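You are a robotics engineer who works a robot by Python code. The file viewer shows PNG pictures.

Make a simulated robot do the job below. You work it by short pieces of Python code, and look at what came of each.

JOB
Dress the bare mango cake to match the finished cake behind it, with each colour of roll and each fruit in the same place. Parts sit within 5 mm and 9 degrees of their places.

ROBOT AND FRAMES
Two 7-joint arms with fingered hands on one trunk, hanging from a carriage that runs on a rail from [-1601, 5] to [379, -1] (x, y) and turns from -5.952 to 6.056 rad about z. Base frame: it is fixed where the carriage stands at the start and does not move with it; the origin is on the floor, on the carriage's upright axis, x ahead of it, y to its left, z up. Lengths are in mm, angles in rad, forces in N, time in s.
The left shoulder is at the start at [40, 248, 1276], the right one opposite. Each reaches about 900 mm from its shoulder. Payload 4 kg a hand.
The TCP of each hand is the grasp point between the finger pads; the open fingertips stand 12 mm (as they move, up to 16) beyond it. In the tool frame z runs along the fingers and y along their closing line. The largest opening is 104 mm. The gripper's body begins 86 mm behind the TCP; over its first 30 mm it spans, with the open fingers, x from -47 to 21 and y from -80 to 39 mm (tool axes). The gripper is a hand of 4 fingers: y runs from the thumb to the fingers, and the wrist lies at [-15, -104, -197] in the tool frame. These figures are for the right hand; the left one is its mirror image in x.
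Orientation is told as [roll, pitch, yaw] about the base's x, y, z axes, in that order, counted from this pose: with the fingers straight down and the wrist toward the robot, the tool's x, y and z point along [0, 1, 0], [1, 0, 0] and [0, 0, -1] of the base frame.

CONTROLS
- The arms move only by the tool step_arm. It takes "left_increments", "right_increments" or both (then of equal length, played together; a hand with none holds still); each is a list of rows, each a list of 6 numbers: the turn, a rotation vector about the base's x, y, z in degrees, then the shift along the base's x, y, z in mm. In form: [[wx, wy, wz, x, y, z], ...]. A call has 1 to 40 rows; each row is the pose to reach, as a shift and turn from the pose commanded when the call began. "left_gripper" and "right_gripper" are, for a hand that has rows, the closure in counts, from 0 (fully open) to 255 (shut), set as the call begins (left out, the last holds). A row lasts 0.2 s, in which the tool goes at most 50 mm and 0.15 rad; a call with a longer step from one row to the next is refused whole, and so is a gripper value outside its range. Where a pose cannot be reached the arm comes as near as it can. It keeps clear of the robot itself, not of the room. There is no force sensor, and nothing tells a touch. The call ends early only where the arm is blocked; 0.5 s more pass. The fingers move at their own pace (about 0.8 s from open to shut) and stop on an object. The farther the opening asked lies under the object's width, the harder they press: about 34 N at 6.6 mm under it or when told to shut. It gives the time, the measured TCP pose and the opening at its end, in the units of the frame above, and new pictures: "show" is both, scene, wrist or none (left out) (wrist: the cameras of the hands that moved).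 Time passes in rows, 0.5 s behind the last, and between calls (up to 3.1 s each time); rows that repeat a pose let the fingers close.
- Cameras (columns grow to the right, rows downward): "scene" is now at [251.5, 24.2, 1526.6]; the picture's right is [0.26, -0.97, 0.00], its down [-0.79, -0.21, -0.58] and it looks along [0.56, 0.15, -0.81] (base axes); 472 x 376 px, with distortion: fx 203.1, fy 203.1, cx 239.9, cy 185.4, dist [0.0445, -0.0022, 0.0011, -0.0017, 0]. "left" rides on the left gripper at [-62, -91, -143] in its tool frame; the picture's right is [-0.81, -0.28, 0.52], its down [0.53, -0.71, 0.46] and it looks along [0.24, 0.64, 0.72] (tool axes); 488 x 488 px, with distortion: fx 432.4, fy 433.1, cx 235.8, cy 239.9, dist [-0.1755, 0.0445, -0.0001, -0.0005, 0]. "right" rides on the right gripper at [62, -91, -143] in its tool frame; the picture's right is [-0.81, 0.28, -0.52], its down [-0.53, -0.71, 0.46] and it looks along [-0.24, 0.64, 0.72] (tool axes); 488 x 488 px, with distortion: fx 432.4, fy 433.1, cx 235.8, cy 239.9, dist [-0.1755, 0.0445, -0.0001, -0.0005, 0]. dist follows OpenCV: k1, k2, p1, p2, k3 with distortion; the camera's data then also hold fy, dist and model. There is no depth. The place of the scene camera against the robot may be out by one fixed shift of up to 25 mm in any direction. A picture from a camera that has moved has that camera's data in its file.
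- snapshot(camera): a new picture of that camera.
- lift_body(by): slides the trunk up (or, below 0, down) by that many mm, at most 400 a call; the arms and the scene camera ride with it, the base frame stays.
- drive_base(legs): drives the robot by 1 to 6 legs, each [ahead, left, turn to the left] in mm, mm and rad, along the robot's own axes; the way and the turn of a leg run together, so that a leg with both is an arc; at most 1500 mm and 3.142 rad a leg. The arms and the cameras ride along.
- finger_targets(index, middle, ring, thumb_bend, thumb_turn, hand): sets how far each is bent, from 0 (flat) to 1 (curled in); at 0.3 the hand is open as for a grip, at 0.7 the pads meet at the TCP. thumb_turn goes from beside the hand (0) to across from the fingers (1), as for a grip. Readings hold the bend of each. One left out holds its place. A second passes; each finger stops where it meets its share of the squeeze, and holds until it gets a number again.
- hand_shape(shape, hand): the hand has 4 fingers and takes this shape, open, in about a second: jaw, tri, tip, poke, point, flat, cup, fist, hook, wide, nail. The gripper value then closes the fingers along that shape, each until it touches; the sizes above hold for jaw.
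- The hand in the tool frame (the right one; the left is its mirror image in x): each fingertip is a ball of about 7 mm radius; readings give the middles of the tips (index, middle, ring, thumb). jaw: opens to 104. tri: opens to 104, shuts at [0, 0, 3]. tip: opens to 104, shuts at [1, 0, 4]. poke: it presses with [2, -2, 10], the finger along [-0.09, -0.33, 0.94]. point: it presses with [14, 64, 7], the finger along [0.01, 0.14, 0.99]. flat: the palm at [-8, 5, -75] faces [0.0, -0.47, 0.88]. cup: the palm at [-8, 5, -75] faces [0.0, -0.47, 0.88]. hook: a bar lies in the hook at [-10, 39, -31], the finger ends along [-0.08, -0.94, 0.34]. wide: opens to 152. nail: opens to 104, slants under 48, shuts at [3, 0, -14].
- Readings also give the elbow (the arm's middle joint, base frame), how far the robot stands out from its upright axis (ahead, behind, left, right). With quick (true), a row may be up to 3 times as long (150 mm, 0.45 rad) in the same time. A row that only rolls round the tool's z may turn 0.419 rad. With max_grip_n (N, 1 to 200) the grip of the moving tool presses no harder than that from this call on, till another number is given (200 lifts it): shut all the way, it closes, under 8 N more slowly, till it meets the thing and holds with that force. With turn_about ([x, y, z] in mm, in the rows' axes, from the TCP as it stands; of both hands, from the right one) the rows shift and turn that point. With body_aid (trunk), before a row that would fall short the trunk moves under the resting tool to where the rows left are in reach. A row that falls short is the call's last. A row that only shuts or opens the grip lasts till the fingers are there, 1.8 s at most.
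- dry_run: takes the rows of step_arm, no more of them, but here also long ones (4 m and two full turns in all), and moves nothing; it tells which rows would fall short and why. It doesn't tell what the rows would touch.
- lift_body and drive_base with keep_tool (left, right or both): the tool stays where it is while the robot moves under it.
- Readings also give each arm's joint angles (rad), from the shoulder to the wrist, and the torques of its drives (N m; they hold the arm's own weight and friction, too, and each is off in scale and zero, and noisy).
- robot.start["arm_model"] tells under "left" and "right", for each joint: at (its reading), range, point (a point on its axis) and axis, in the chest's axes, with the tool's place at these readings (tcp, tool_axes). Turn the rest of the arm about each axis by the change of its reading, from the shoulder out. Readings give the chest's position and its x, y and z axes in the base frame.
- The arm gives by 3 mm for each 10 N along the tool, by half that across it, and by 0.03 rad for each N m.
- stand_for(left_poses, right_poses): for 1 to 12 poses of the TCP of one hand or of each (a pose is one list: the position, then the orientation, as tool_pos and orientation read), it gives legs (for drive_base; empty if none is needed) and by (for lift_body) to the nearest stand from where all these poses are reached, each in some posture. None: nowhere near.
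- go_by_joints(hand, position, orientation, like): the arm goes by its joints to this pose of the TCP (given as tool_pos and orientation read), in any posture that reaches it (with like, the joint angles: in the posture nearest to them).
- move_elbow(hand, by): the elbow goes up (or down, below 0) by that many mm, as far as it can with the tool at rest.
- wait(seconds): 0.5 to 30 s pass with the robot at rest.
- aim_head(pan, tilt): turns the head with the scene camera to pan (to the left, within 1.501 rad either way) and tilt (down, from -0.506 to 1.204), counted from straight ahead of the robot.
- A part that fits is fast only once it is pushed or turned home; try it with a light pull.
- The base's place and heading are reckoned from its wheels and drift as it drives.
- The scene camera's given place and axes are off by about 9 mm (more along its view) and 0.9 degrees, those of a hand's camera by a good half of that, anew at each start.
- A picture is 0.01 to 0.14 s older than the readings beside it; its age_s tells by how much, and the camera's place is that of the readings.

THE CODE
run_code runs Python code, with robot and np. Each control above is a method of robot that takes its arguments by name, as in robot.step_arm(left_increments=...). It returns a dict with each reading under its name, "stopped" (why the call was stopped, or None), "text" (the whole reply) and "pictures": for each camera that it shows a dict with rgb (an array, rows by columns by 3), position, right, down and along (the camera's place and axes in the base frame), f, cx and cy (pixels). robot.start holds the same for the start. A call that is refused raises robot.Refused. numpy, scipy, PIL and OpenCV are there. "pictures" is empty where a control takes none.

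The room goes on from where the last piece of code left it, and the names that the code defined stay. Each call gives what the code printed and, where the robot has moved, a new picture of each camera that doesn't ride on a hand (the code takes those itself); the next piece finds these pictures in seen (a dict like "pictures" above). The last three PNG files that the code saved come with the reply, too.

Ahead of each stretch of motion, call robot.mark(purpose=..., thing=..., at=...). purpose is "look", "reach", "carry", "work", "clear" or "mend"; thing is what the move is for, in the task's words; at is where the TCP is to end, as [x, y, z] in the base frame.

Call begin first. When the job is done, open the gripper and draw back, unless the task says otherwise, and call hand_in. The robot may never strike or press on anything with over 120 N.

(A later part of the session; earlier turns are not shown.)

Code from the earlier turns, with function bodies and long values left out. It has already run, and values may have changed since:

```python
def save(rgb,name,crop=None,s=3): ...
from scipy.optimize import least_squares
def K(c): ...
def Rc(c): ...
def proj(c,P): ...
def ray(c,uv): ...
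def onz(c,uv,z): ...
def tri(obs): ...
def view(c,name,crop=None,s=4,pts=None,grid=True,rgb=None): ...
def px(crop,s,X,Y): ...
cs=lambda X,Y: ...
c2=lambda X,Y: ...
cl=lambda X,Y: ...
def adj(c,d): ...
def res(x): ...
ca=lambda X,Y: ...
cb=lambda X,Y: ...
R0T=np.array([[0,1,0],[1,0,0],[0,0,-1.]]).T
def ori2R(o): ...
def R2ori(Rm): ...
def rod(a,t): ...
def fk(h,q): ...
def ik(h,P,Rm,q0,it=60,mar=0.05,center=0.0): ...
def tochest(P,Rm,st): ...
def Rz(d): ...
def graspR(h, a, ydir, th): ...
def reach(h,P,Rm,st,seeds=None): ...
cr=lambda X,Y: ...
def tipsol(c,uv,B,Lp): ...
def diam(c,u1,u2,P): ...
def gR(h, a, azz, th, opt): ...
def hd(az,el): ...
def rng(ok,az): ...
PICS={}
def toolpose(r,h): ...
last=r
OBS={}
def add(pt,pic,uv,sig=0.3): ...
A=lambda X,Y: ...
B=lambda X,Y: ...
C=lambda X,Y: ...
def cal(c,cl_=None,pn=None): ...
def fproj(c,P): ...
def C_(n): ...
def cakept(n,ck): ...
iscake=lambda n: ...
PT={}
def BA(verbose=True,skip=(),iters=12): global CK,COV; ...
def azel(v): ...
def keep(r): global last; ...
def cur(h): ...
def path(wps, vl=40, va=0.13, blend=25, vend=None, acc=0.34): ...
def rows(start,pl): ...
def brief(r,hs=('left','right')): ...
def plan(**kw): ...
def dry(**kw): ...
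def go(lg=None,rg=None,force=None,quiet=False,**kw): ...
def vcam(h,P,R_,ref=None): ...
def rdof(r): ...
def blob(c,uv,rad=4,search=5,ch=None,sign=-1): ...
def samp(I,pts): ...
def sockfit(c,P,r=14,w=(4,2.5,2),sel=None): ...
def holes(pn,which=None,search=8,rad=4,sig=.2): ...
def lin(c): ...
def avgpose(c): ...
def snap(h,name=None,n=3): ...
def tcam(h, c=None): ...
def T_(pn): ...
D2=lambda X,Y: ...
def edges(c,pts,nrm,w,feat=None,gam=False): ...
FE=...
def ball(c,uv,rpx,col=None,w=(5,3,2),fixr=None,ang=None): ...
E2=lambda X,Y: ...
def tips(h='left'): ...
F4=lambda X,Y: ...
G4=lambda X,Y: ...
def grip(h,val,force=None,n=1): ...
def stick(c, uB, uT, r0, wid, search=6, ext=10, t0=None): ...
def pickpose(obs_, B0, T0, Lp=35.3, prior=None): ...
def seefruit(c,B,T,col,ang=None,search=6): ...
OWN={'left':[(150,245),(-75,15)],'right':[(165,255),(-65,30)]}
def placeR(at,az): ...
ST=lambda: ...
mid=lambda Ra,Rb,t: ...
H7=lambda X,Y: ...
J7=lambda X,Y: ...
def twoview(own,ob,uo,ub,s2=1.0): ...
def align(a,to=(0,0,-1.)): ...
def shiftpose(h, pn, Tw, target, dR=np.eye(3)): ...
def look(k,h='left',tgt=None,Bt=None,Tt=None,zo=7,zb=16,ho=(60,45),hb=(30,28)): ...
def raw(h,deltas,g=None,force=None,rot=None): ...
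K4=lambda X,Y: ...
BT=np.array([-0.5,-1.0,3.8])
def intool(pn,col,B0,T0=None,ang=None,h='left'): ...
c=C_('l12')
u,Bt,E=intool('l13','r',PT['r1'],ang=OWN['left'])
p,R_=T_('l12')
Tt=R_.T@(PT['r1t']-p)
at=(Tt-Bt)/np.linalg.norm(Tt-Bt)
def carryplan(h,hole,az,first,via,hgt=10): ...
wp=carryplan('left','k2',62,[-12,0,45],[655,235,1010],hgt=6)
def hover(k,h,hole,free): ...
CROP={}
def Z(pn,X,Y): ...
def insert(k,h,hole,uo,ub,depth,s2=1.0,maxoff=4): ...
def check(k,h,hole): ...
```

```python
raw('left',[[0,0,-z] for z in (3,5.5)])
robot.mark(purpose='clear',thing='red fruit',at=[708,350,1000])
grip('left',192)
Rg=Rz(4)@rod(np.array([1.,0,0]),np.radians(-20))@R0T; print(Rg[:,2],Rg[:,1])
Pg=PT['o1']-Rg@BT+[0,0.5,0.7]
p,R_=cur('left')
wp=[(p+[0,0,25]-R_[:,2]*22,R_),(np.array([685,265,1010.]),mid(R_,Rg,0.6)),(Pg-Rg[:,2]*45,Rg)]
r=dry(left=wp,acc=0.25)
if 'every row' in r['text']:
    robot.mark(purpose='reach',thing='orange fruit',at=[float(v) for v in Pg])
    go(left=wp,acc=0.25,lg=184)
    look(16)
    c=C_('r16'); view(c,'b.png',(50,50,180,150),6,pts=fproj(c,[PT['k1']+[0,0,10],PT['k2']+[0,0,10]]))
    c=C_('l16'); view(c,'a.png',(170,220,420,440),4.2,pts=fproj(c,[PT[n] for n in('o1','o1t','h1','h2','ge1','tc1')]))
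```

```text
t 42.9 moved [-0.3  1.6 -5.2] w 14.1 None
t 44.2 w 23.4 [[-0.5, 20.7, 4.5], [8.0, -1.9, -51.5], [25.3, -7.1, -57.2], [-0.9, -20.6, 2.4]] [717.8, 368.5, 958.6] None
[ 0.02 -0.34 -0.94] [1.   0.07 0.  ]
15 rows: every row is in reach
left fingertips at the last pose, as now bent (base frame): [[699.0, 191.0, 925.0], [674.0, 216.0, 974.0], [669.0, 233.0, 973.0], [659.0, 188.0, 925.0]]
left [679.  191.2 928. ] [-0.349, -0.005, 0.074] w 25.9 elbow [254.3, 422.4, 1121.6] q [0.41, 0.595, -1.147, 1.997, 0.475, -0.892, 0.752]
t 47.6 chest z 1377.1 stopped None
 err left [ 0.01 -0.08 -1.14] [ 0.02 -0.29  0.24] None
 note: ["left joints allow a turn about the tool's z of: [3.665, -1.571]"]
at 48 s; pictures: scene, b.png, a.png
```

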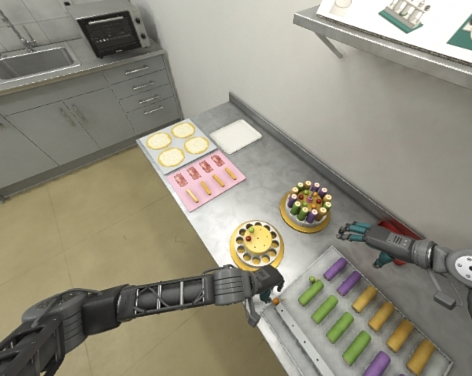

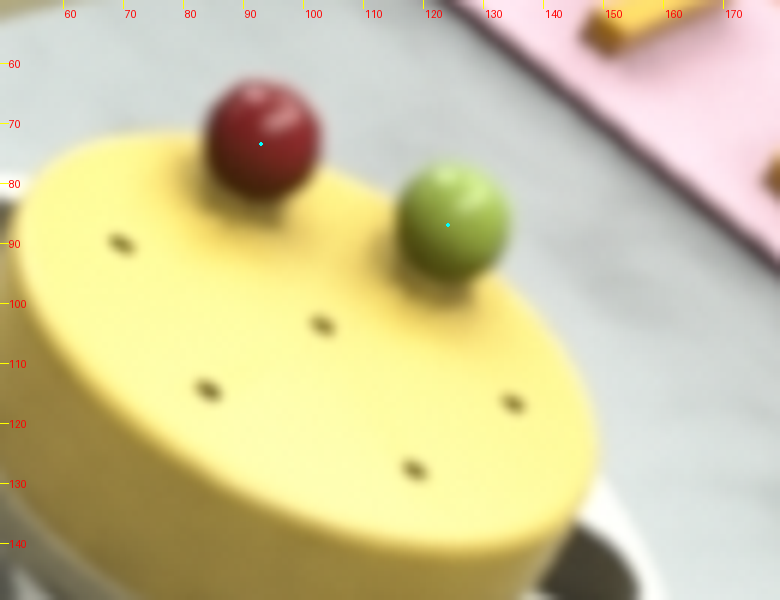

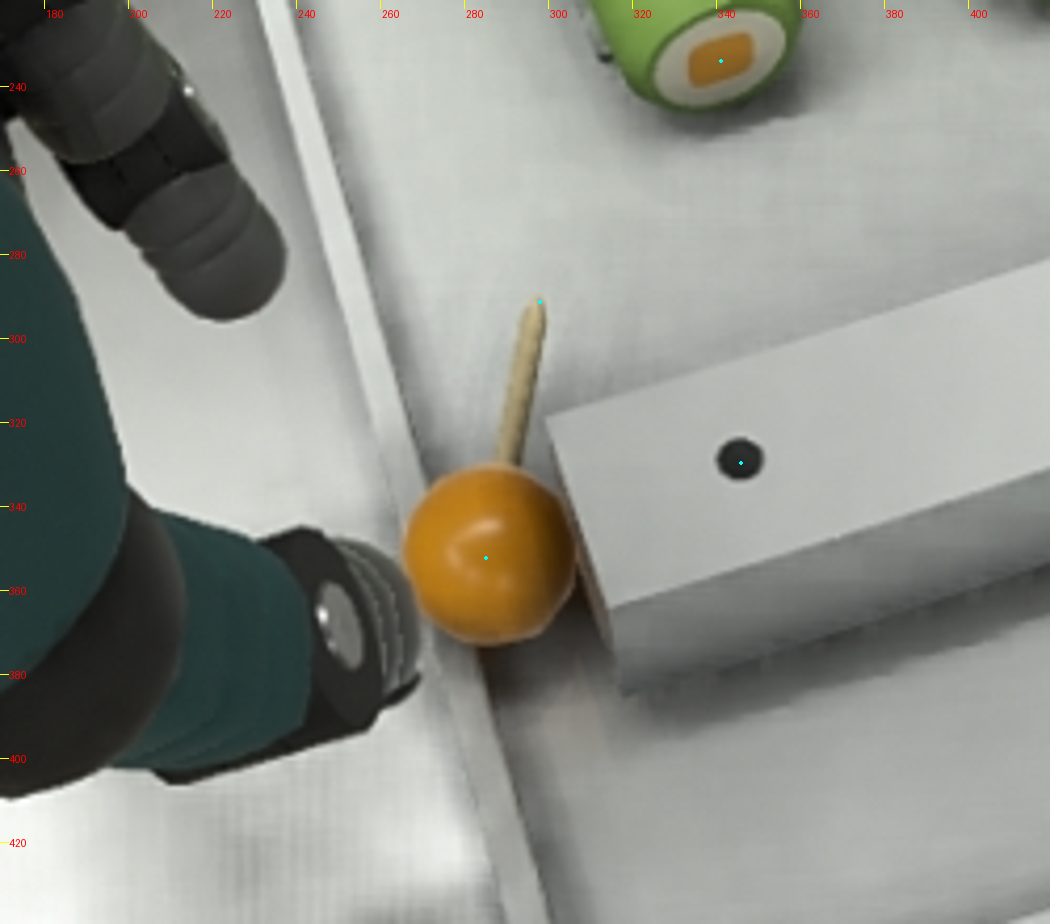

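```python
M4=lambda X,Y:px((170,220),4.2,X,Y); c=C_('l16')
u,_,E=intool('l16','o',PT['o1']); add('o1','l16',u,.3); add('o1t','l16',M4(540,295),.5); add('h1','l16',blob(c,fproj(c,PT['h1'])[0],8,4),.3); add('ge1','l16',M4(721,60),.5); BA(False)
print(PT['o1'],azel(PT['o1t']-PT['o1']))
def offs(h,pn):
    p,R_=cur(h); pe,Re=T_(pn); return p-pe,R_@Re.T
off,dRo=offs('left','l16'); Pg=PT['o1']-Rg@BT+[0,0.4,0.6]
go(left=[(Pg+off,dRo@Rg)],vl=20,vend=0.18)
snap('left','l17'); c=C_('l17'); u,Bt,E=intool('l17','o',PT['o1'])
view(c,'a.png',(170,220,400,430),4.5,pts=np.r_[E[::2],fproj(c,np.r_[[PT[n] for n in('o1','o1t','h1')],tips()[[0,3]]])])
```

```text
ball px [285.87 351.24] dist by size 217.3 by map 217.2 in tool [-0.93 -1.37 49.13] 90
[679.02 173.3  883.12] [-26.3, -1.4, 35.8]
left [680.  175.1 885.8] [-0.349, -0.004, 0.073] w 25.9 elbow [251.4, 402.2, 1110.0] q [0.361, 0.539, -1.176, 1.888, 0.401, -0.815, 0.745]
t 49.1 chest z 1377.1 stopped None
 err left [ 0.21 -0.71 -0.59] [ 0.01 -0.15  0.16] None
 note: ["left joints allow a turn about the tool's z of: [0.524, -1.745]"]
ball px [237.87 323.14] dist by size 179.3 by map 179.3 in tool [-0.61 -1.77  3.73] 64
at 49 s; pictures: scene, a.png
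```

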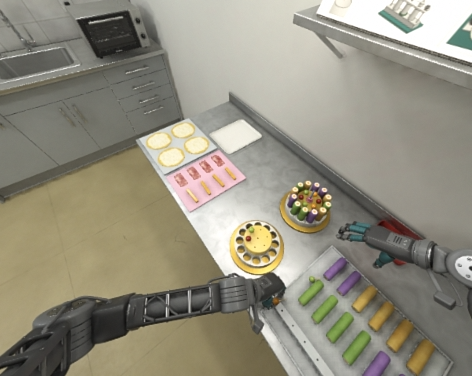

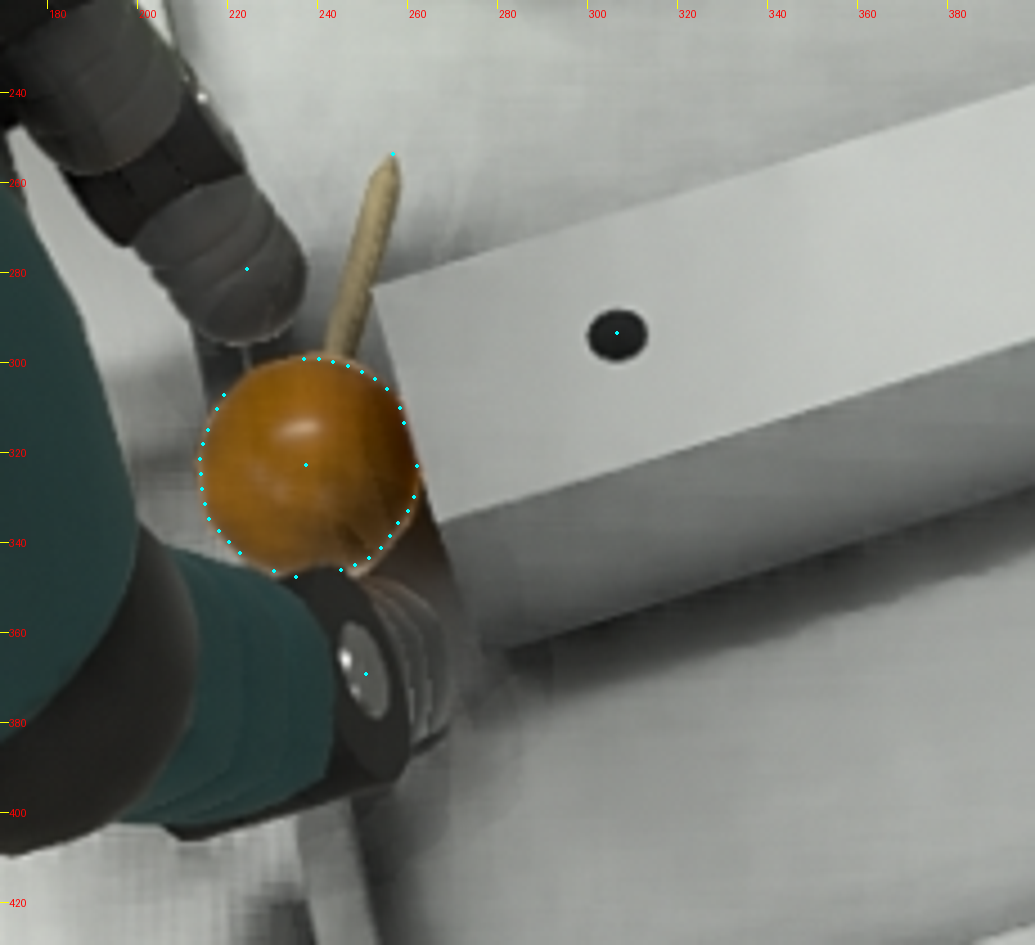

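```python
grip('left',255,4)
snap('left','l18'); c=C_('l18'); u,Bt,E=intool('l18','o',PT['o1'],ang=OWN['left'])
view(c,'a.png',(170,220,400,430),4.5,pts=np.r_[E[::2],fproj(c,np.r_[[PT[n] for n in('o1','o1t','h1')],tips()[[0,3]]])])
```

```text
t 50.2 w 10.6 [[-0.4, 14.0, 4.9], [8.6, -3.9, -50.2], [24.7, -6.9, -59.6], [-0.2, -17.0, 2.7]] [680.2, 175.6, 886.1] None
ball px [239.19 321.6 ] dist by size 180.4 by map 179.5 in tool [-1.29 -1.31  3.96] 31
at 50 s; pictures: scene, a.png
```

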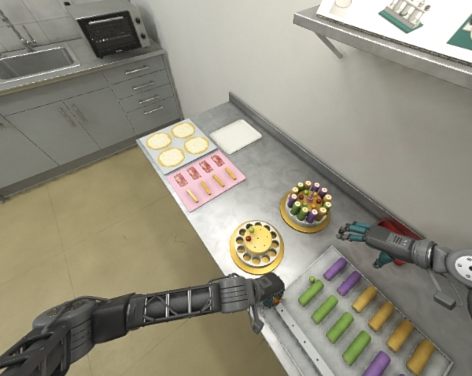

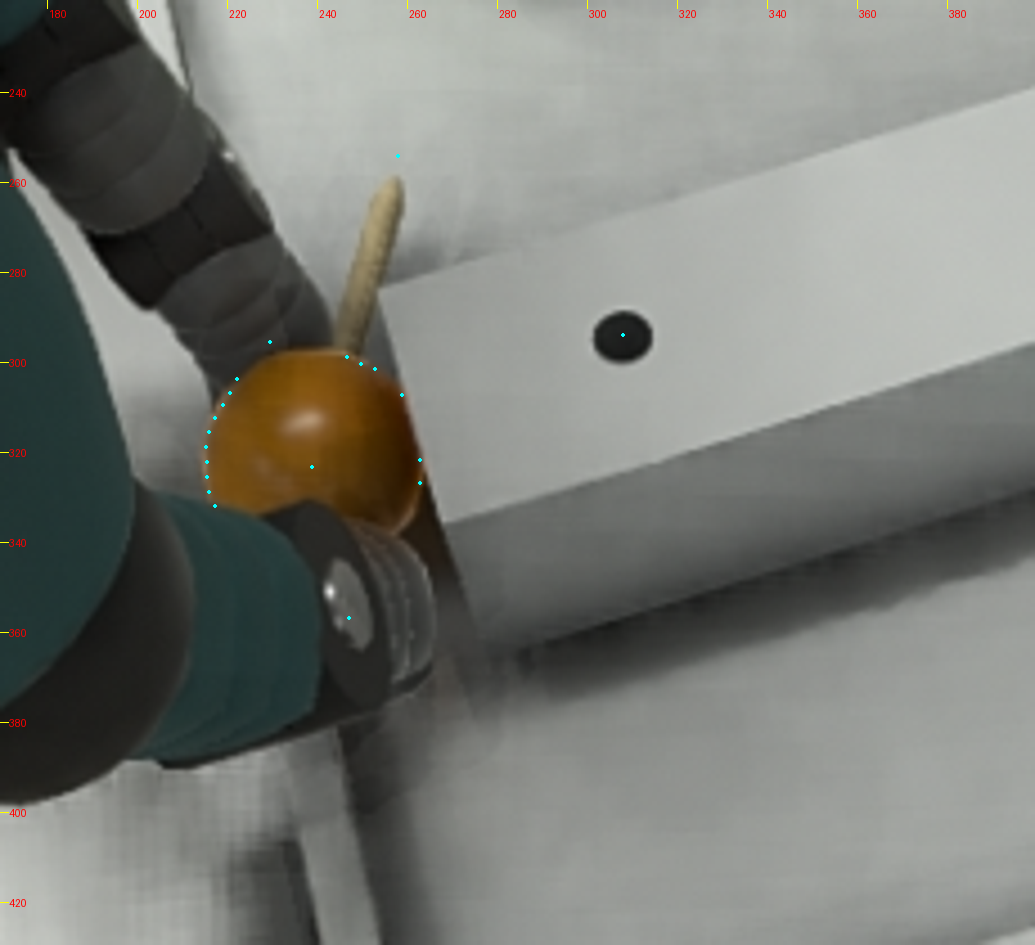

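```python
p,R_=cur('left'); B0=PT['o1'].copy(); Bn=np.array([686,219,871.6]); dl=Bn-B0
robot.mark(purpose='carry',thing='orange fruit',at=[float(v) for v in p+dl])
go(left=[(p+[0,6,16],R_),(p+[dl[0],dl[1]-4,12],R_),(p+dl,R_)],vl=18,blend=8,vend=0.2)
grip('left',180)
snap('left','l19'); c=C_('l19'); u,Bt,E=intool('l19','o',Bn)
Bo=onz(c,u,871.3)[0]; print(Bo)
view(c,'a.png',(170,220,400,430),4.5,pts=np.r_[E[::2],fproj(c,tips()[[0,3]])])
```

```text
left [686.3 221.5 876.2] [-0.35, -0.003, 0.075] w 9.5 elbow [255.7, 425.7, 1120.2] q [0.428, 0.599, -1.183, 1.822, 0.536, -0.728, 0.672]
t 52.2 chest z 1376.3 stopped None
 err left [-0.88  0.2   1.62] [-0.06  0.05  0.11] None
 note: ["left joints allow a turn about the tool's z of: [0.524, -1.92]"]
t 53.5 w 31.3 [[0.4, 23.0, 4.3], [8.2, -3.7, -50.1], [24.6, -6.8, -56.1], [0.3, -23.3, 2.9]] [686.2, 221.8, 876.3] None
ball px [241.92 320.03] dist by size 178.7 by map 180.5 in tool [-2.19 -0.62  5.1 ] 85
[687.11 217.35 871.3 ]
at 54 s; pictures: scene, a.png
```

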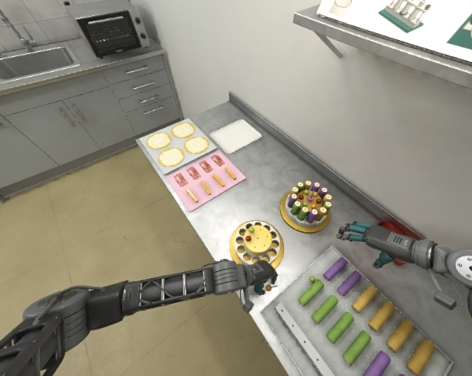

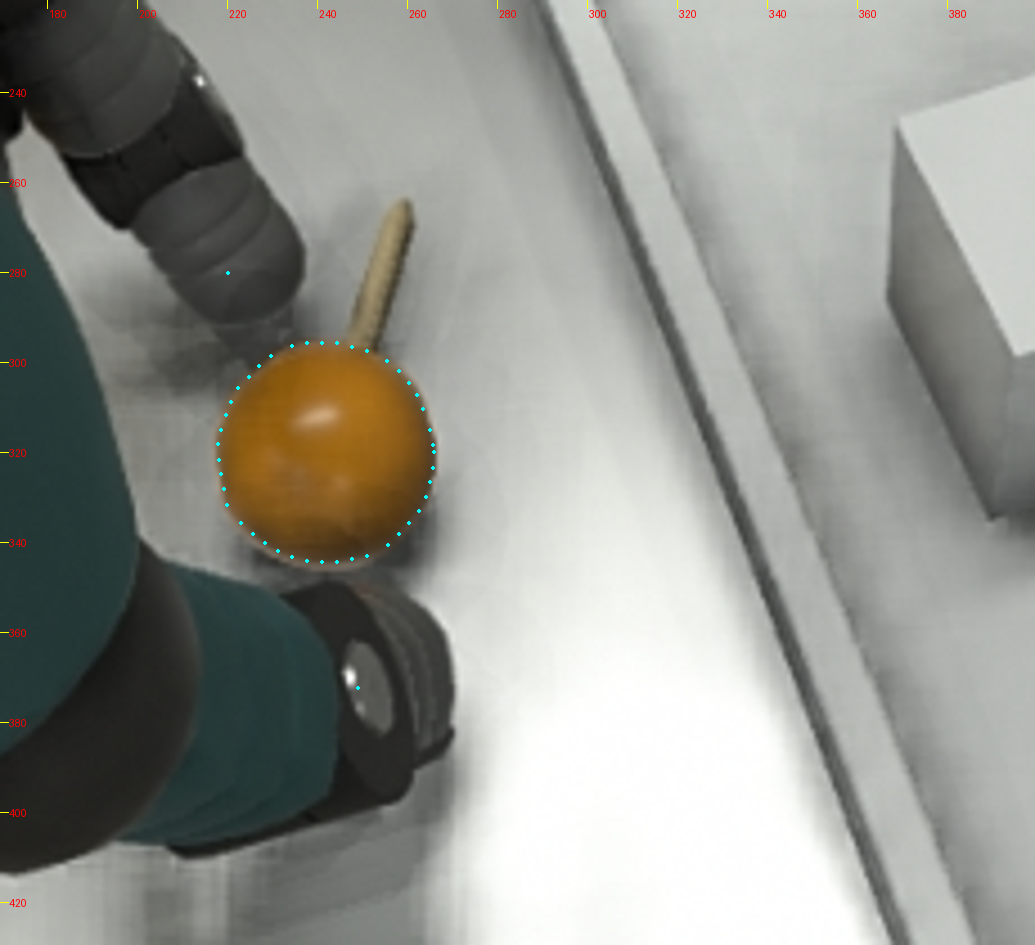

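```python
print(tipsol(c,F4(406,199),Bo,36.2))
To=tipsol(c,F4(406,199),Bo,36.2)[-1][2]
Rg=Rz(-10)@gR('left',To-Bo,None,47,'B'); off,dRo=offs('left','l19'); Pg=Bo-Rg@BT+[0,0,0.5]
p,R_=cur('left')
robot.mark(purpose='reach',thing='orange fruit',at=[float(v) for v in Pg])
go(left=[((p+Pg+off)/2+[0,0,4],mid(R_,Rg,.5)),(Pg+off,dRo@Rg)],vl=20,blend=10)
snap('left','l20'); c=C_('l20'); u,Bt,E=intool('l20','o',Bo)
view(c,'a.png',(170,220,400,430),4.5,pts=np.r_[E[::2],fproj(c,np.r_[[Bo,To],tips()[[0,3]]])])
```

```text
[(np.float64(-89.0), np.float64(68.0), array([687.4, 203.7, 904.8]), np.float64(36.2)), (np.float64(-24.0), np.float64(-15.0), array([719.2, 203.4, 862. ]), np.float64(36.2))]
left [685.4 219.  875. ] [-0.49, 0.003, 0.983] w 30.6 elbow [198.8, 269.6, 1056.4] q [-0.108, 0.291, -0.846, 1.904, -0.422, -1.007, 1.527]
t 56.0 chest z 1375.8 stopped None
 err left [ 0.49 -1.08 -0.28] [-0.1   0.04 -0.21] None
 note: ["left joints allow a turn about the tool's z of: [6.109, -0.873]"]
ball px [237.32 322.16] dist by size 177.9 by map 180.3 in tool [-0.29 -0.91  4.24] 81
at 56 s; pictures: scene, a.png
```

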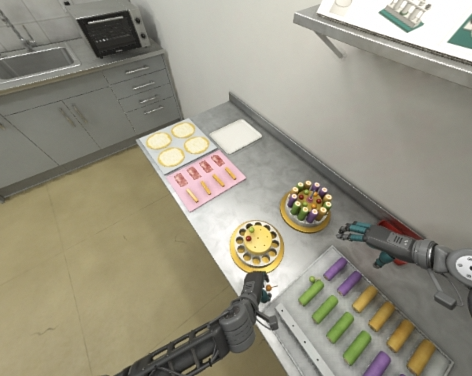

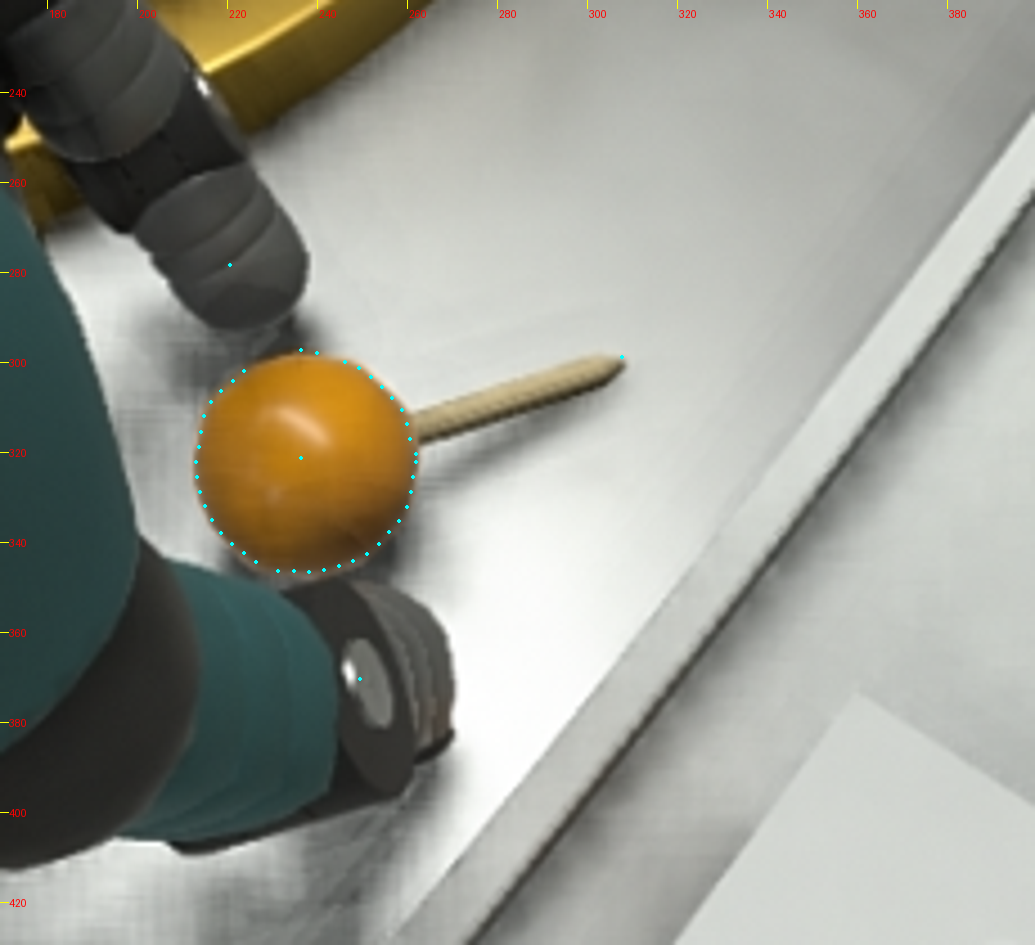

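```python
grip('left',255,6)
snap('left','l21'); u,Bt,E=intool('l21','o',Bo,ang=OWN['left'])
p,R_=T_('l20'); Tt=R_.T@(onz(C_('l20'),F4(627,363),862.0)[0]-p); at=(Tt-Bt)/np.linalg.norm(Tt-Bt); print(Bt,Tt,at,np.linalg.norm(Tt-Bt))
view(PICS['l21'],'c.png',(190,260,350,380),5,pts=np.r_[E[::2],fproj(tcam('left'),[Bt,Tt])])
if abs(u[0]-238.5)<3 and abs(u[1]-323)<4:
    wp=carryplan('left','k4',66,[-2,0,45],[700,255,1005],hgt=6); r=dry(left=wp,vl=34,acc=0.25)
    if 'every row' in r['text']:
        robot.mark(purpose='carry',thing='orange fruit',at=[float(v) for v in wp[-1][0]-[0,0,28]])
        go(left=wp,vl=34,acc=0.25,vend=0.14)
        hover(22,'left','k4',['c','k0','k3','k4','k5'])
```

```text
t 57.3 w 15.4 [[-1.4, 13.8, 3.7], [8.4, -3.9, -50.2], [25.1, -6.4, -59.9], [0.0, -16.4, 2.8]] [685.3, 218.7, 874.9] None
ball px [237.07 322.28] dist by size 178.1 by map 180.3 in tool [-0.17 -0.89  4.26] 42
[-0.17 -0.89  4.26] [-26.33   4.94  28.45] [-0.72  0.16  0.67] 36.10910938817024
21 rows: every row is in reach
left fingertips at the last pose, as now bent (base frame): [[763.0, 312.0, 981.0], [735.0, 289.0, 1027.0], [738.0, 293.0, 1046.0], [737.0, 329.0, 987.0]]
left [749.3 318.6 985.7] [0.822, 0.159, -0.57] w 13.3 elbow [317.1, 448.8, 1149.6] q [0.681, 0.531, -1.323, 1.96, 0.017, -1.131, -0.099]
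t 62.2 chest z 1376.7 stopped None
 err left [-0.4   1.74 -1.85] [-0.21 -0.07 -0.15] None
 note: ["left joints allow a turn about the tool's z of: [3.665, -2.269]"]
drop c r22
left [ 0.93  2.3   2.83  0.21 -0.11 -0.14] sd [0.35 0.36 0.66 0.07 0.06 0.07]
right [ 0.86  2.29 -4.21  0.02 -0.05  0.37] sd [0.68 0.7  0.76 0.08 0.09 0.07]
cake [748.72 354.04  32.41 942.52  33.89 904.63  65.89] sd [0.43 0.3  0.09 0.52 0.06 0.55 0.14] chi2 227 dof 525 stand [ 0.89 -1.13 -0.01]
l22 n 5 rms 1.37 pn [ 0.35  0.09  0.13  0.02 -0.04 -0.01] [('k5', 3.0)]
r22 n 4 rms 0.17 pn [ 0.01  0.1   0.12  0.01  0.01 -0.  ] []
predicted tip - hole [0.08 0.77 4.34] [-74.0, -89.9, 36.1]
l22 (241, 262, 341, 347) 10 tip px [308.9  300.06] at [684.03 385.62]
r22 (66, 93, 106, 127) 24 tip px [ 86.67 110.86] at [508.15 440.56]
at 62 s; pictures: scene, c.png, a.png, b.png
```

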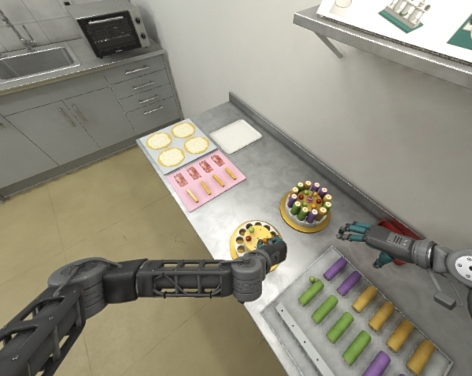

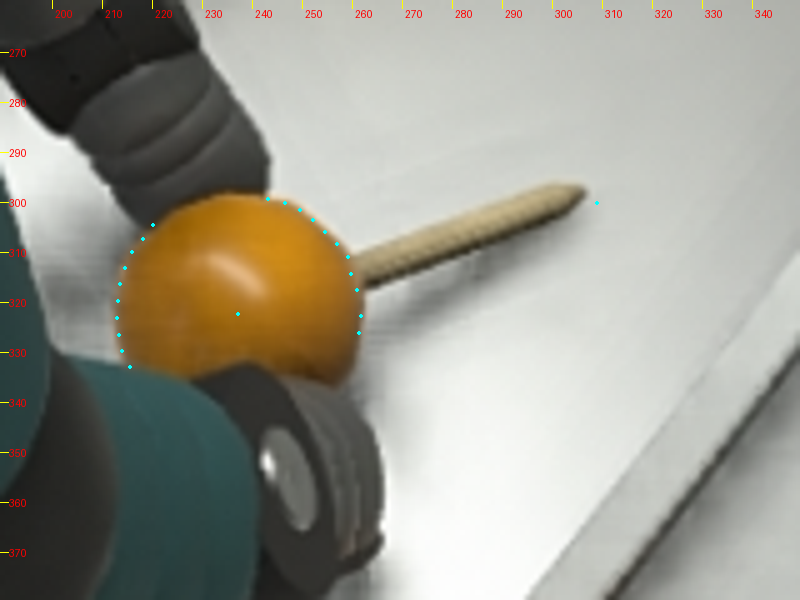

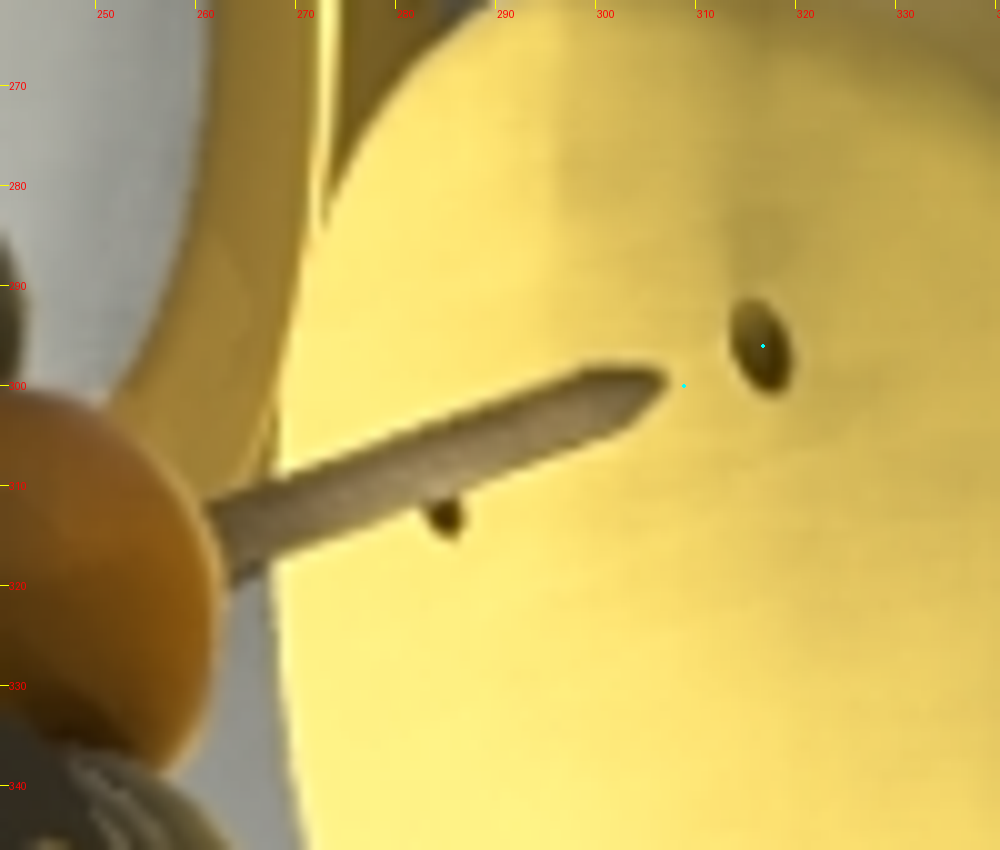

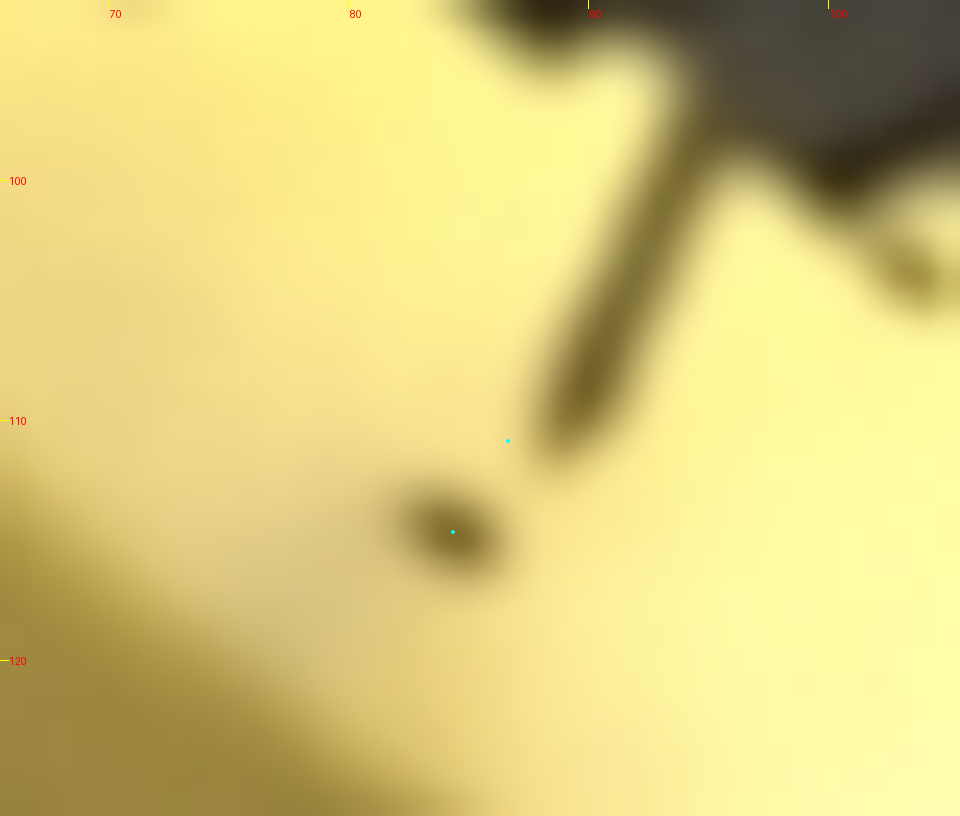

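```python
OBS['k5'].pop('l22'); BA(False)
if insert(22,'left','k4',(669,380),(546,474),22): check(23,'left','k4')
```

```text
tip - hole [1.84 1.12 3.95] [-0.02  0.02 -0.04  0.03]
t 64.5 moved [ -0.9  -2.5 -24.5] w 13.3 None
ball over hole [-1.57 -0.96 16.13]
at 65 s; pictures: scene, a.png, b.png
```

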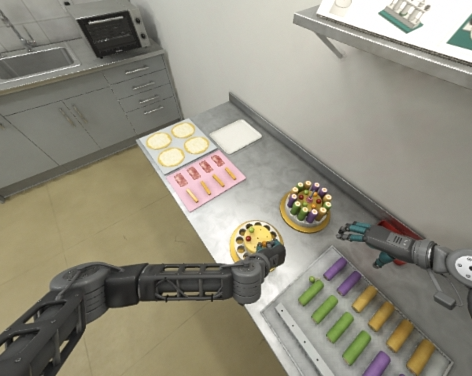

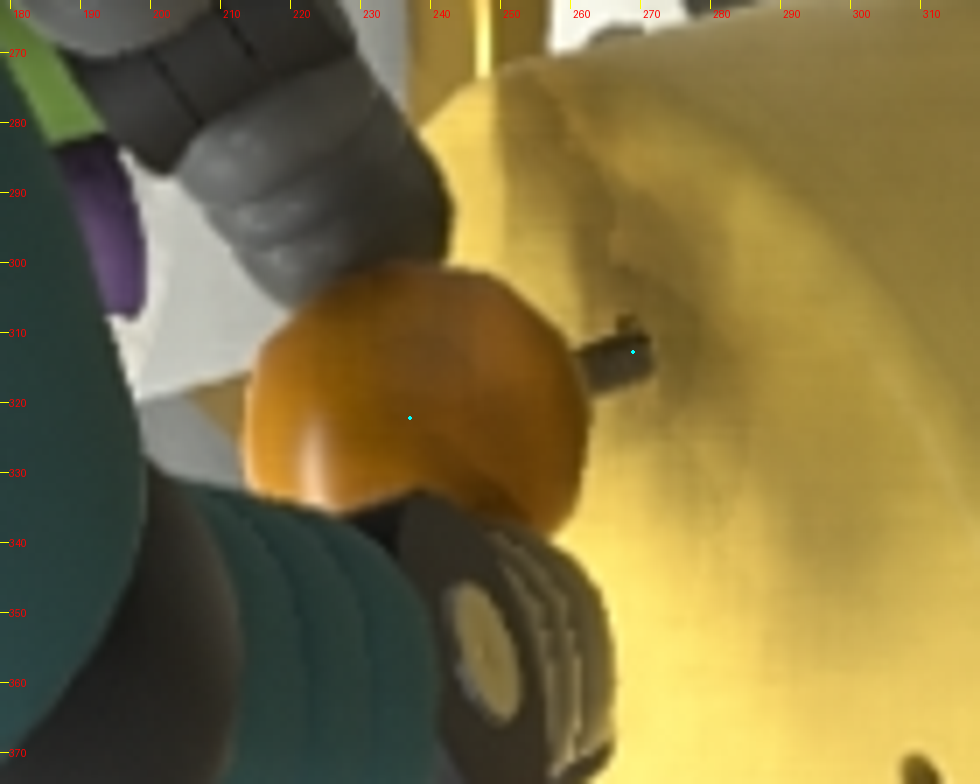

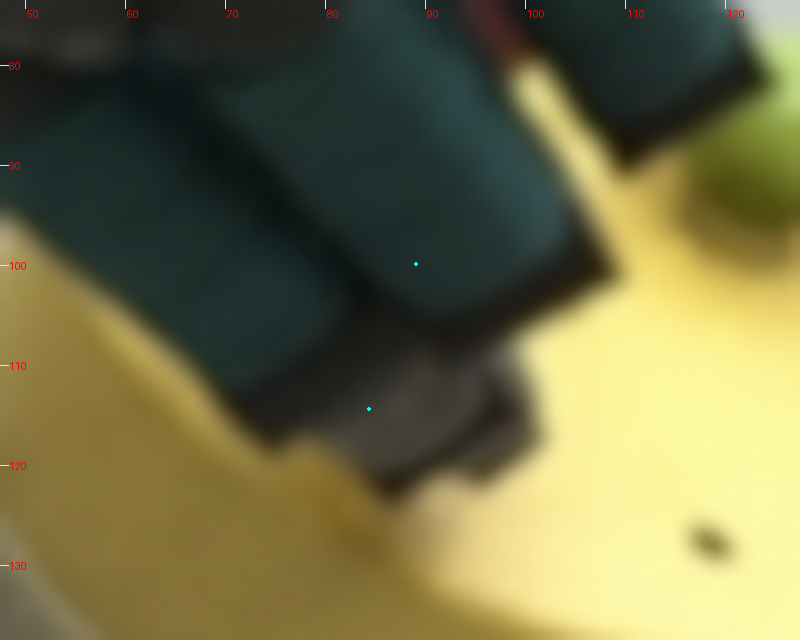

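```python
raw('left',[[0,0,-z] for z in (1.5,3)])
robot.mark(purpose='clear',thing='orange fruit',at=[740,300,1000])
grip('left',192)
Rg=gR('left',[1,0,0],None,46,'A'); Pg=PT['ge1']+[12,0,0]-Rg@BT
p,R_=cur('left')
wp=[(p+[0,0,25]-R_[:,2]*22,R_),(np.array([705,200,995.]),mid(R_,Rg,0.6)),(Pg-Rg[:,2]*50+[0,0,15],Rg)]
r=dry(left=wp,acc=0.25)
if 'every row' in r['text']:
    robot.mark(purpose='reach',thing='green roll',at=[float(v) for v in Pg])
    a=plan(left=wp,acc=0.25); go(left=wp,acc=0.25)
    look(24)
    c=C_('r24'); view(c,'b.png',(50,50,180,150),6,pts=fproj(c,[PT[k]+[0,0,10] for k in('k1','k2','k4')]))
    c=C_('l24'); view(c,'a.png',None,2.2,pts=fproj(c,[PT[n] for n in('g2','g2t','h1','h2','ge1','ge2','ge3','pe1','pe2')]))
```

```text
t 65.2 moved [-0.2  0.7 -4.5] w 13.3 None
t 66.5 w 24.1 [[-0.2, 21.3, 5.0], [8.8, -2.5, -48.7], [25.7, -7.3, -56.2], [0.0, -20.4, 3.1]] [748.3, 316.6, 956.9] None
13 rows: every row is in reach
left fingertips at the last pose, as now bent (base frame): [[718.0, 101.0, 934.0], [687.0, 125.0, 979.0], [693.0, 128.0, 995.0], [716.0, 143.0, 935.0]]
left [715.  122.7 935.8] [0.771, 0.005, -1.569] w 24.1 elbow [363.1, 475.5, 1202.9] q [0.977, 0.511, -1.805, 1.904, 0.681, -0.346, -0.78]
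t 69.6 chest z 1376.5 stopped None
 err left [ 0.97  0.8  -0.46] [ 0.29 -0.17  0.1 ] None
 note: ["left joints allow a turn about the tool's z of: [3.665, -1.745]"]
at 70 s; pictures: scene, b.png, a.png
```

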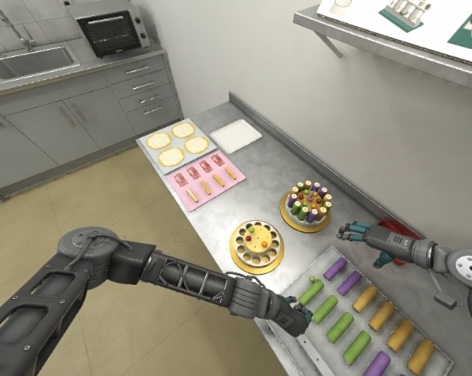

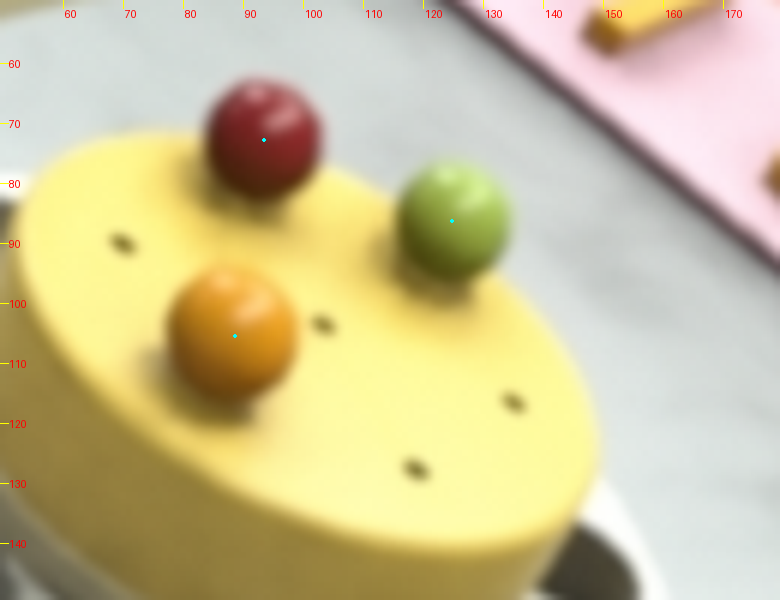

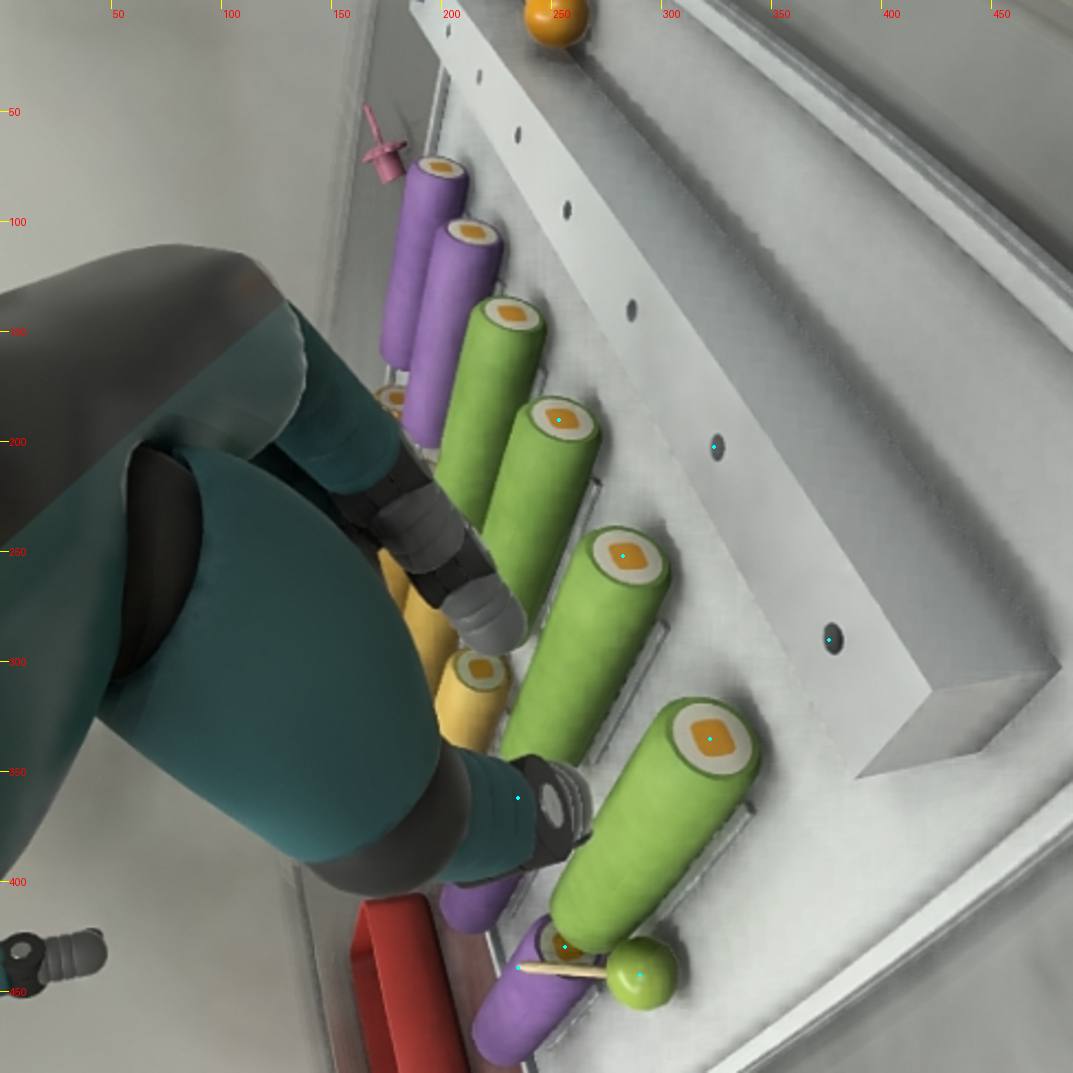

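```python
c=C_('l24')
for i,u in enumerate([(713,738),(628,556),(562,419),(512,313),(473,231),(441,167)]):
    uu=blob(c,E2(*u),[14,12,10,8,7,6][i],2,ch=2); add('ge%d'%(i+1),'l24',E2(*u),.5)
for i,u in enumerate([(833,638),(717,447),(631,310),(567,210),(518,135),(479,77),(448,31)]): add('h%d'%(i+1),'l24',E2(*u),.4)
add('pe3','l24',E2(481,669),.6); add('g2t','l24',E2(517,968),.6); add('g2','l24',E2(642,973),.5)
add('o2','l24',E2(556,14),1.0)
BA(1)
for n in ['ge%d'%i for i in range(1,7)]+['pe1','pe2','pe3','pe4','h1','h7','cb','ct','o2','r2','g2','g2t','fg1']: print(n,PT[n])
RF={'G':FE['g'],'Y':FE['o'],'P':lambda S:(S[...,2]-S[...,1])/(S[...,2]+0.15)}
def siledges(c,A_,a,rad,t0,t1,feat,w=4,step=2.,gam=True):
    # silhouette edge points of a cylinder whose axis starts at A_ and runs along a
    ts=np.arange(t0,t1,step); Q=A_+ts[:,None]*a; out=[]
    v=Q-c['position']; vp=v-np.outer(v@a,a); D=np.linalg.norm(vp,axis=1,keepdims=True); vp/=D; s=np.cross(a,vp)
    for sg in(1,-1):
        nn=sg*s*np.sqrt(1-(rad/D)**2)-vp*rad/D; p=fproj(c,Q+rad*nn); tg=fproj(c,Q+rad*nn+a)-p; n=np.c_[tg[:,1],-tg[:,0]]; n/=np.linalg.norm(n,axis=1,keepdims=True)
        n*=np.sign(((p-fproj(c,Q))*n).sum(1))[:,None]
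        E,g=edges(c,p,n,w,feat,gam); out.append((E,g,ts))
    return out
def raydist(c,E,A_,a):
    d=ray(c,E); n=np.cross(d,a); n/=np.linalg.norm(n,axis=1,keepdims=True); return np.abs(n@(A_-c['position']))
def cylfit(views,A_,a,rad,feat,fixr=False,ws=(4,2.5),extra=None,prior=(5,0.1),gmin=0.03):
    A_=np.array(A_,float); a=np.array(a,float)/np.linalg.norm(a); A0=A_.copy(); a0=a.copy(); e1=np.cross(a0,[0.3,0.5,0.81]); e1/=np.linalg.norm(e1); e2=np.cross(a0,e1); x=np.r_[np.zeros(5),rad]
    def un(x):
        aa=a0+x[3]*e1+x[4]*e2; return A0+x[:3],aa/np.linalg.norm(aa)
    for w in ws:
        A_,a=un(x); Es=[]
        for c,t0,t1 in views:
            o=siledges(c,A_,a,x[5],t0,t1,feat,w); Es.append(np.vstack([E[g>gmin] for E,g,ts in o]))
        def f(x):
            A_,a=un(x); r=[(raydist(c,E,A_,a)-x[5])/0.25 for (c,_,_),E in zip(views,Es) if len(E)]
            r.append(np.r_[x[:3]/prior[0],x[3:5]/prior[1],(x[5]-rad)/(0.02 if fixr else 3)])
            if extra: r.append(extra(A_,a))
            return np.concatenate(r)
        s=least_squares(f,x,loss='cauchy',f_scale=1.5,x_scale=[1,1,1,.01,.01,1]); x=s.x
    A_,a=un(x); inl=[E[np.abs(raydist(c,E,A_,a)-x[5])<0.6] if len(E) else E for (c,_,_),E in zip(views,Es)]
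    return A_,a,x[5],inl
A_,a,rad,inl=cylfit([(C_('l24'),8,90),(C_('l11'),6,45)],PT['ge1'],[1,0,0],12.5,RF['G'],extra=lambda A,a:(A-PT['ge1'])/0.4)
print(A_,azel(a),rad,[len(i) for i in inl])
c=C_('l24'); th=np.linspace(0,6.28,30); ringp=lambda A,r:A+r*np.c_[0*th,np.cos(th),np.sin(th)]
view(c,'a.png',(230,300,370,470),6,pts=np.r_[inl[0],fproj(c,ringp(A_+a*98,rad)),fproj(c,ringp(A_+a*2,rad))])
view(c,'b.png',(150,35,200,95),14)
```

```text
left [ 0.95  2.4   2.68  0.22 -0.12 -0.14] sd [0.33 0.29 0.5  0.06 0.05 0.06]
right [ 0.76  2.44 -4.36  0.02 -0.03  0.38] sd [0.66 0.67 0.66 0.08 0.09 0.07]
cake [748.72 354.15  32.41 942.41  33.92 904.5   65.93] sd [0.37 0.27 0.08 0.48 0.06 0.51 0.13] chi2 205 dof 557 stand [ 0.54 -0.93 -0.04]
l24 n 17 rms 0.24 pn [ 0.07  0.02  0.3  -0.03 -0.01  0.03] []
ge1 [739.28 122.92 881.68]
ge2 [739.4   66.6  881.64]
ge3 [739.41  10.89 881.66]
ge4 [738.96 -45.11 881.65]
ge5 [ 738.92 -101.08  881.61]
ge6 [ 738.75 -156.4   881.67]
pe1 [864.33 122.25 881.82]
pe2 [865.01  66.75 881.66]
pe3 [864.99  10.57 881.69]
pe4 [864.13 -44.72 881.6 ]
h1 [674.47 144.07 896.5 ]
h7 [ 674.3  -131.19  896.45]
cb [ 673.63 -177.35  896.47]
ct [ 676.77 -178.08  928.36]
o2 [648.63 -77.72 878.44]
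r2 [ 635.52 -143.13  874.51]
g2 [823.73 147.48 879.06]
g2t [837.9  133.78 908.81]
fg1 [947.33 359.79 972.65]
[739.28 122.65 881.38] [0.0, 0.1, 1.0] 13.624789218710204 [78, 34]
at 70 s; pictures: a.png, b.png
```

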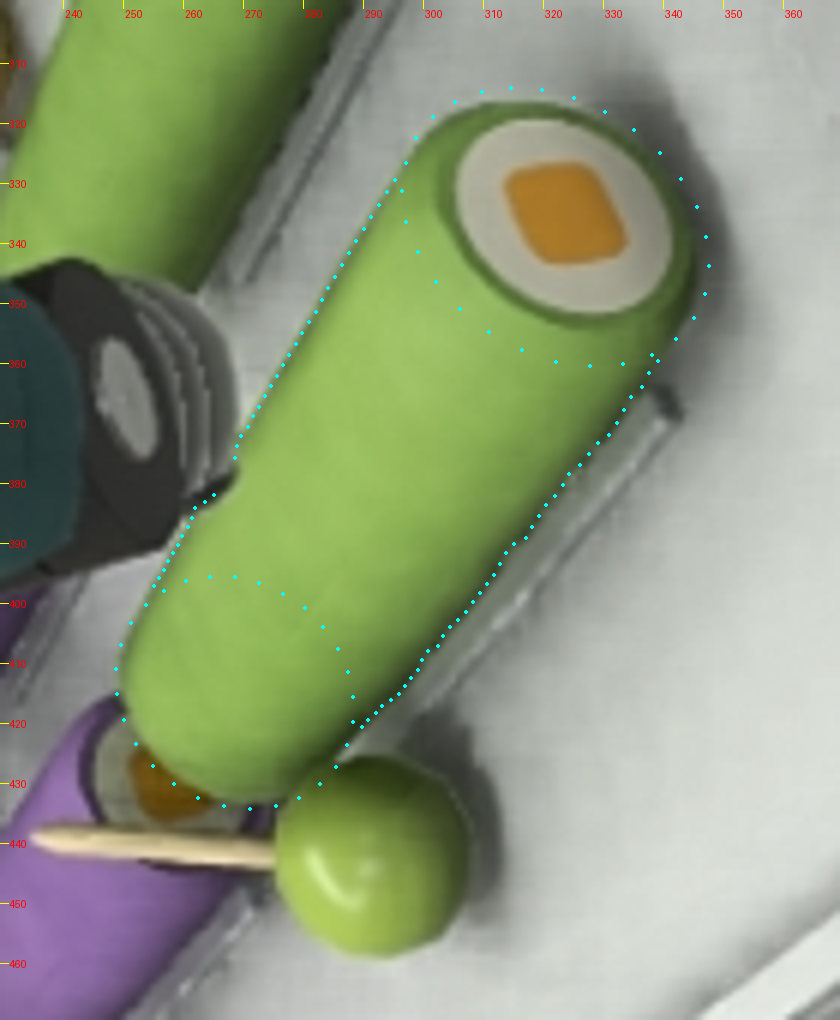

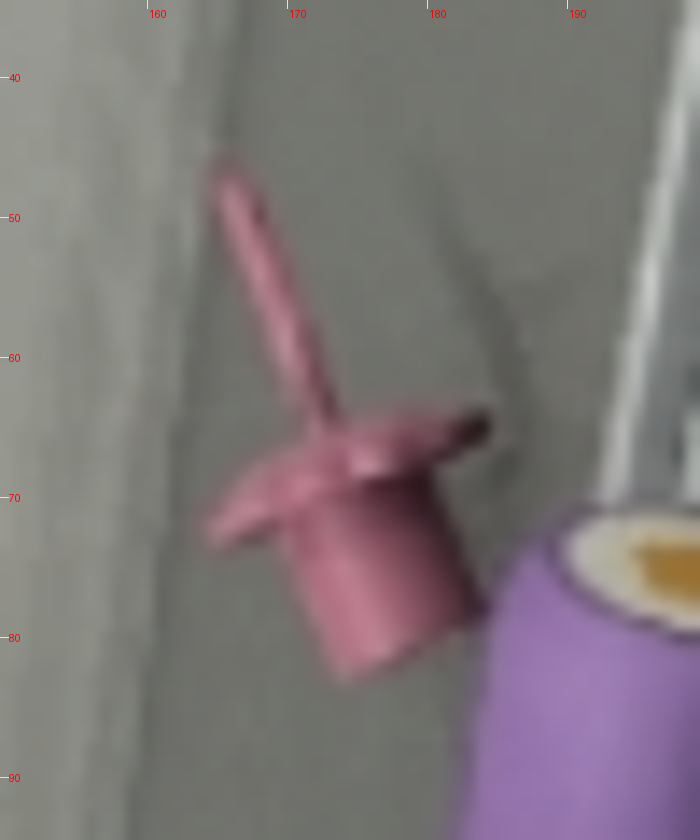

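```python
A0=np.array([739.3,122.8,881.7]); off,dRo=offs('left','l24'); Pg=A0+[11.5,0,0.2]-Rg@BT
go(left=[(Pg+off-Rg[:,2]*14+[0,0,14],dRo@Rg),(Pg+off,dRo@Rg)],vl=22,blend=8,vend=0.2,lg=160)
snap('left','l25'); c=C_('l25'); p,R_=T_('l25'); print('grasp point in tool',R_.T@(A0+[11.5,0,0]-p),last['left_fingertips'])
view(c,'a.png',(150,200,400,450),4,pts=fproj(c,np.r_[[A0,PT['h1'],PT['ge2']],tips()[[0,3]]]))
```

```text
left [748.4 120.5 884.6] [0.768, -0.003, -1.569] w 34.3 elbow [399.6, 449.1, 1198.0] q [1.0, 0.368, -1.895, 1.656, 0.764, -0.194, -0.819]
t 71.3 chest z 1376.5 stopped None
 err left [-1.32 -1.51  0.1 ] [-0.19  0.09  0.13] None
 note: ["left joints allow a turn about the tool's z of: [0.698, -1.745]"]
grasp point in tool [ 0.26 -2.44  4.11] [[0.1, 25.9, 5.2], [8.7, -4.3, -47.3], [25.7, -7.3, -56.2], [-0.4, -27.0, 3.0]]
at 71 s; pictures: scene, a.png
```

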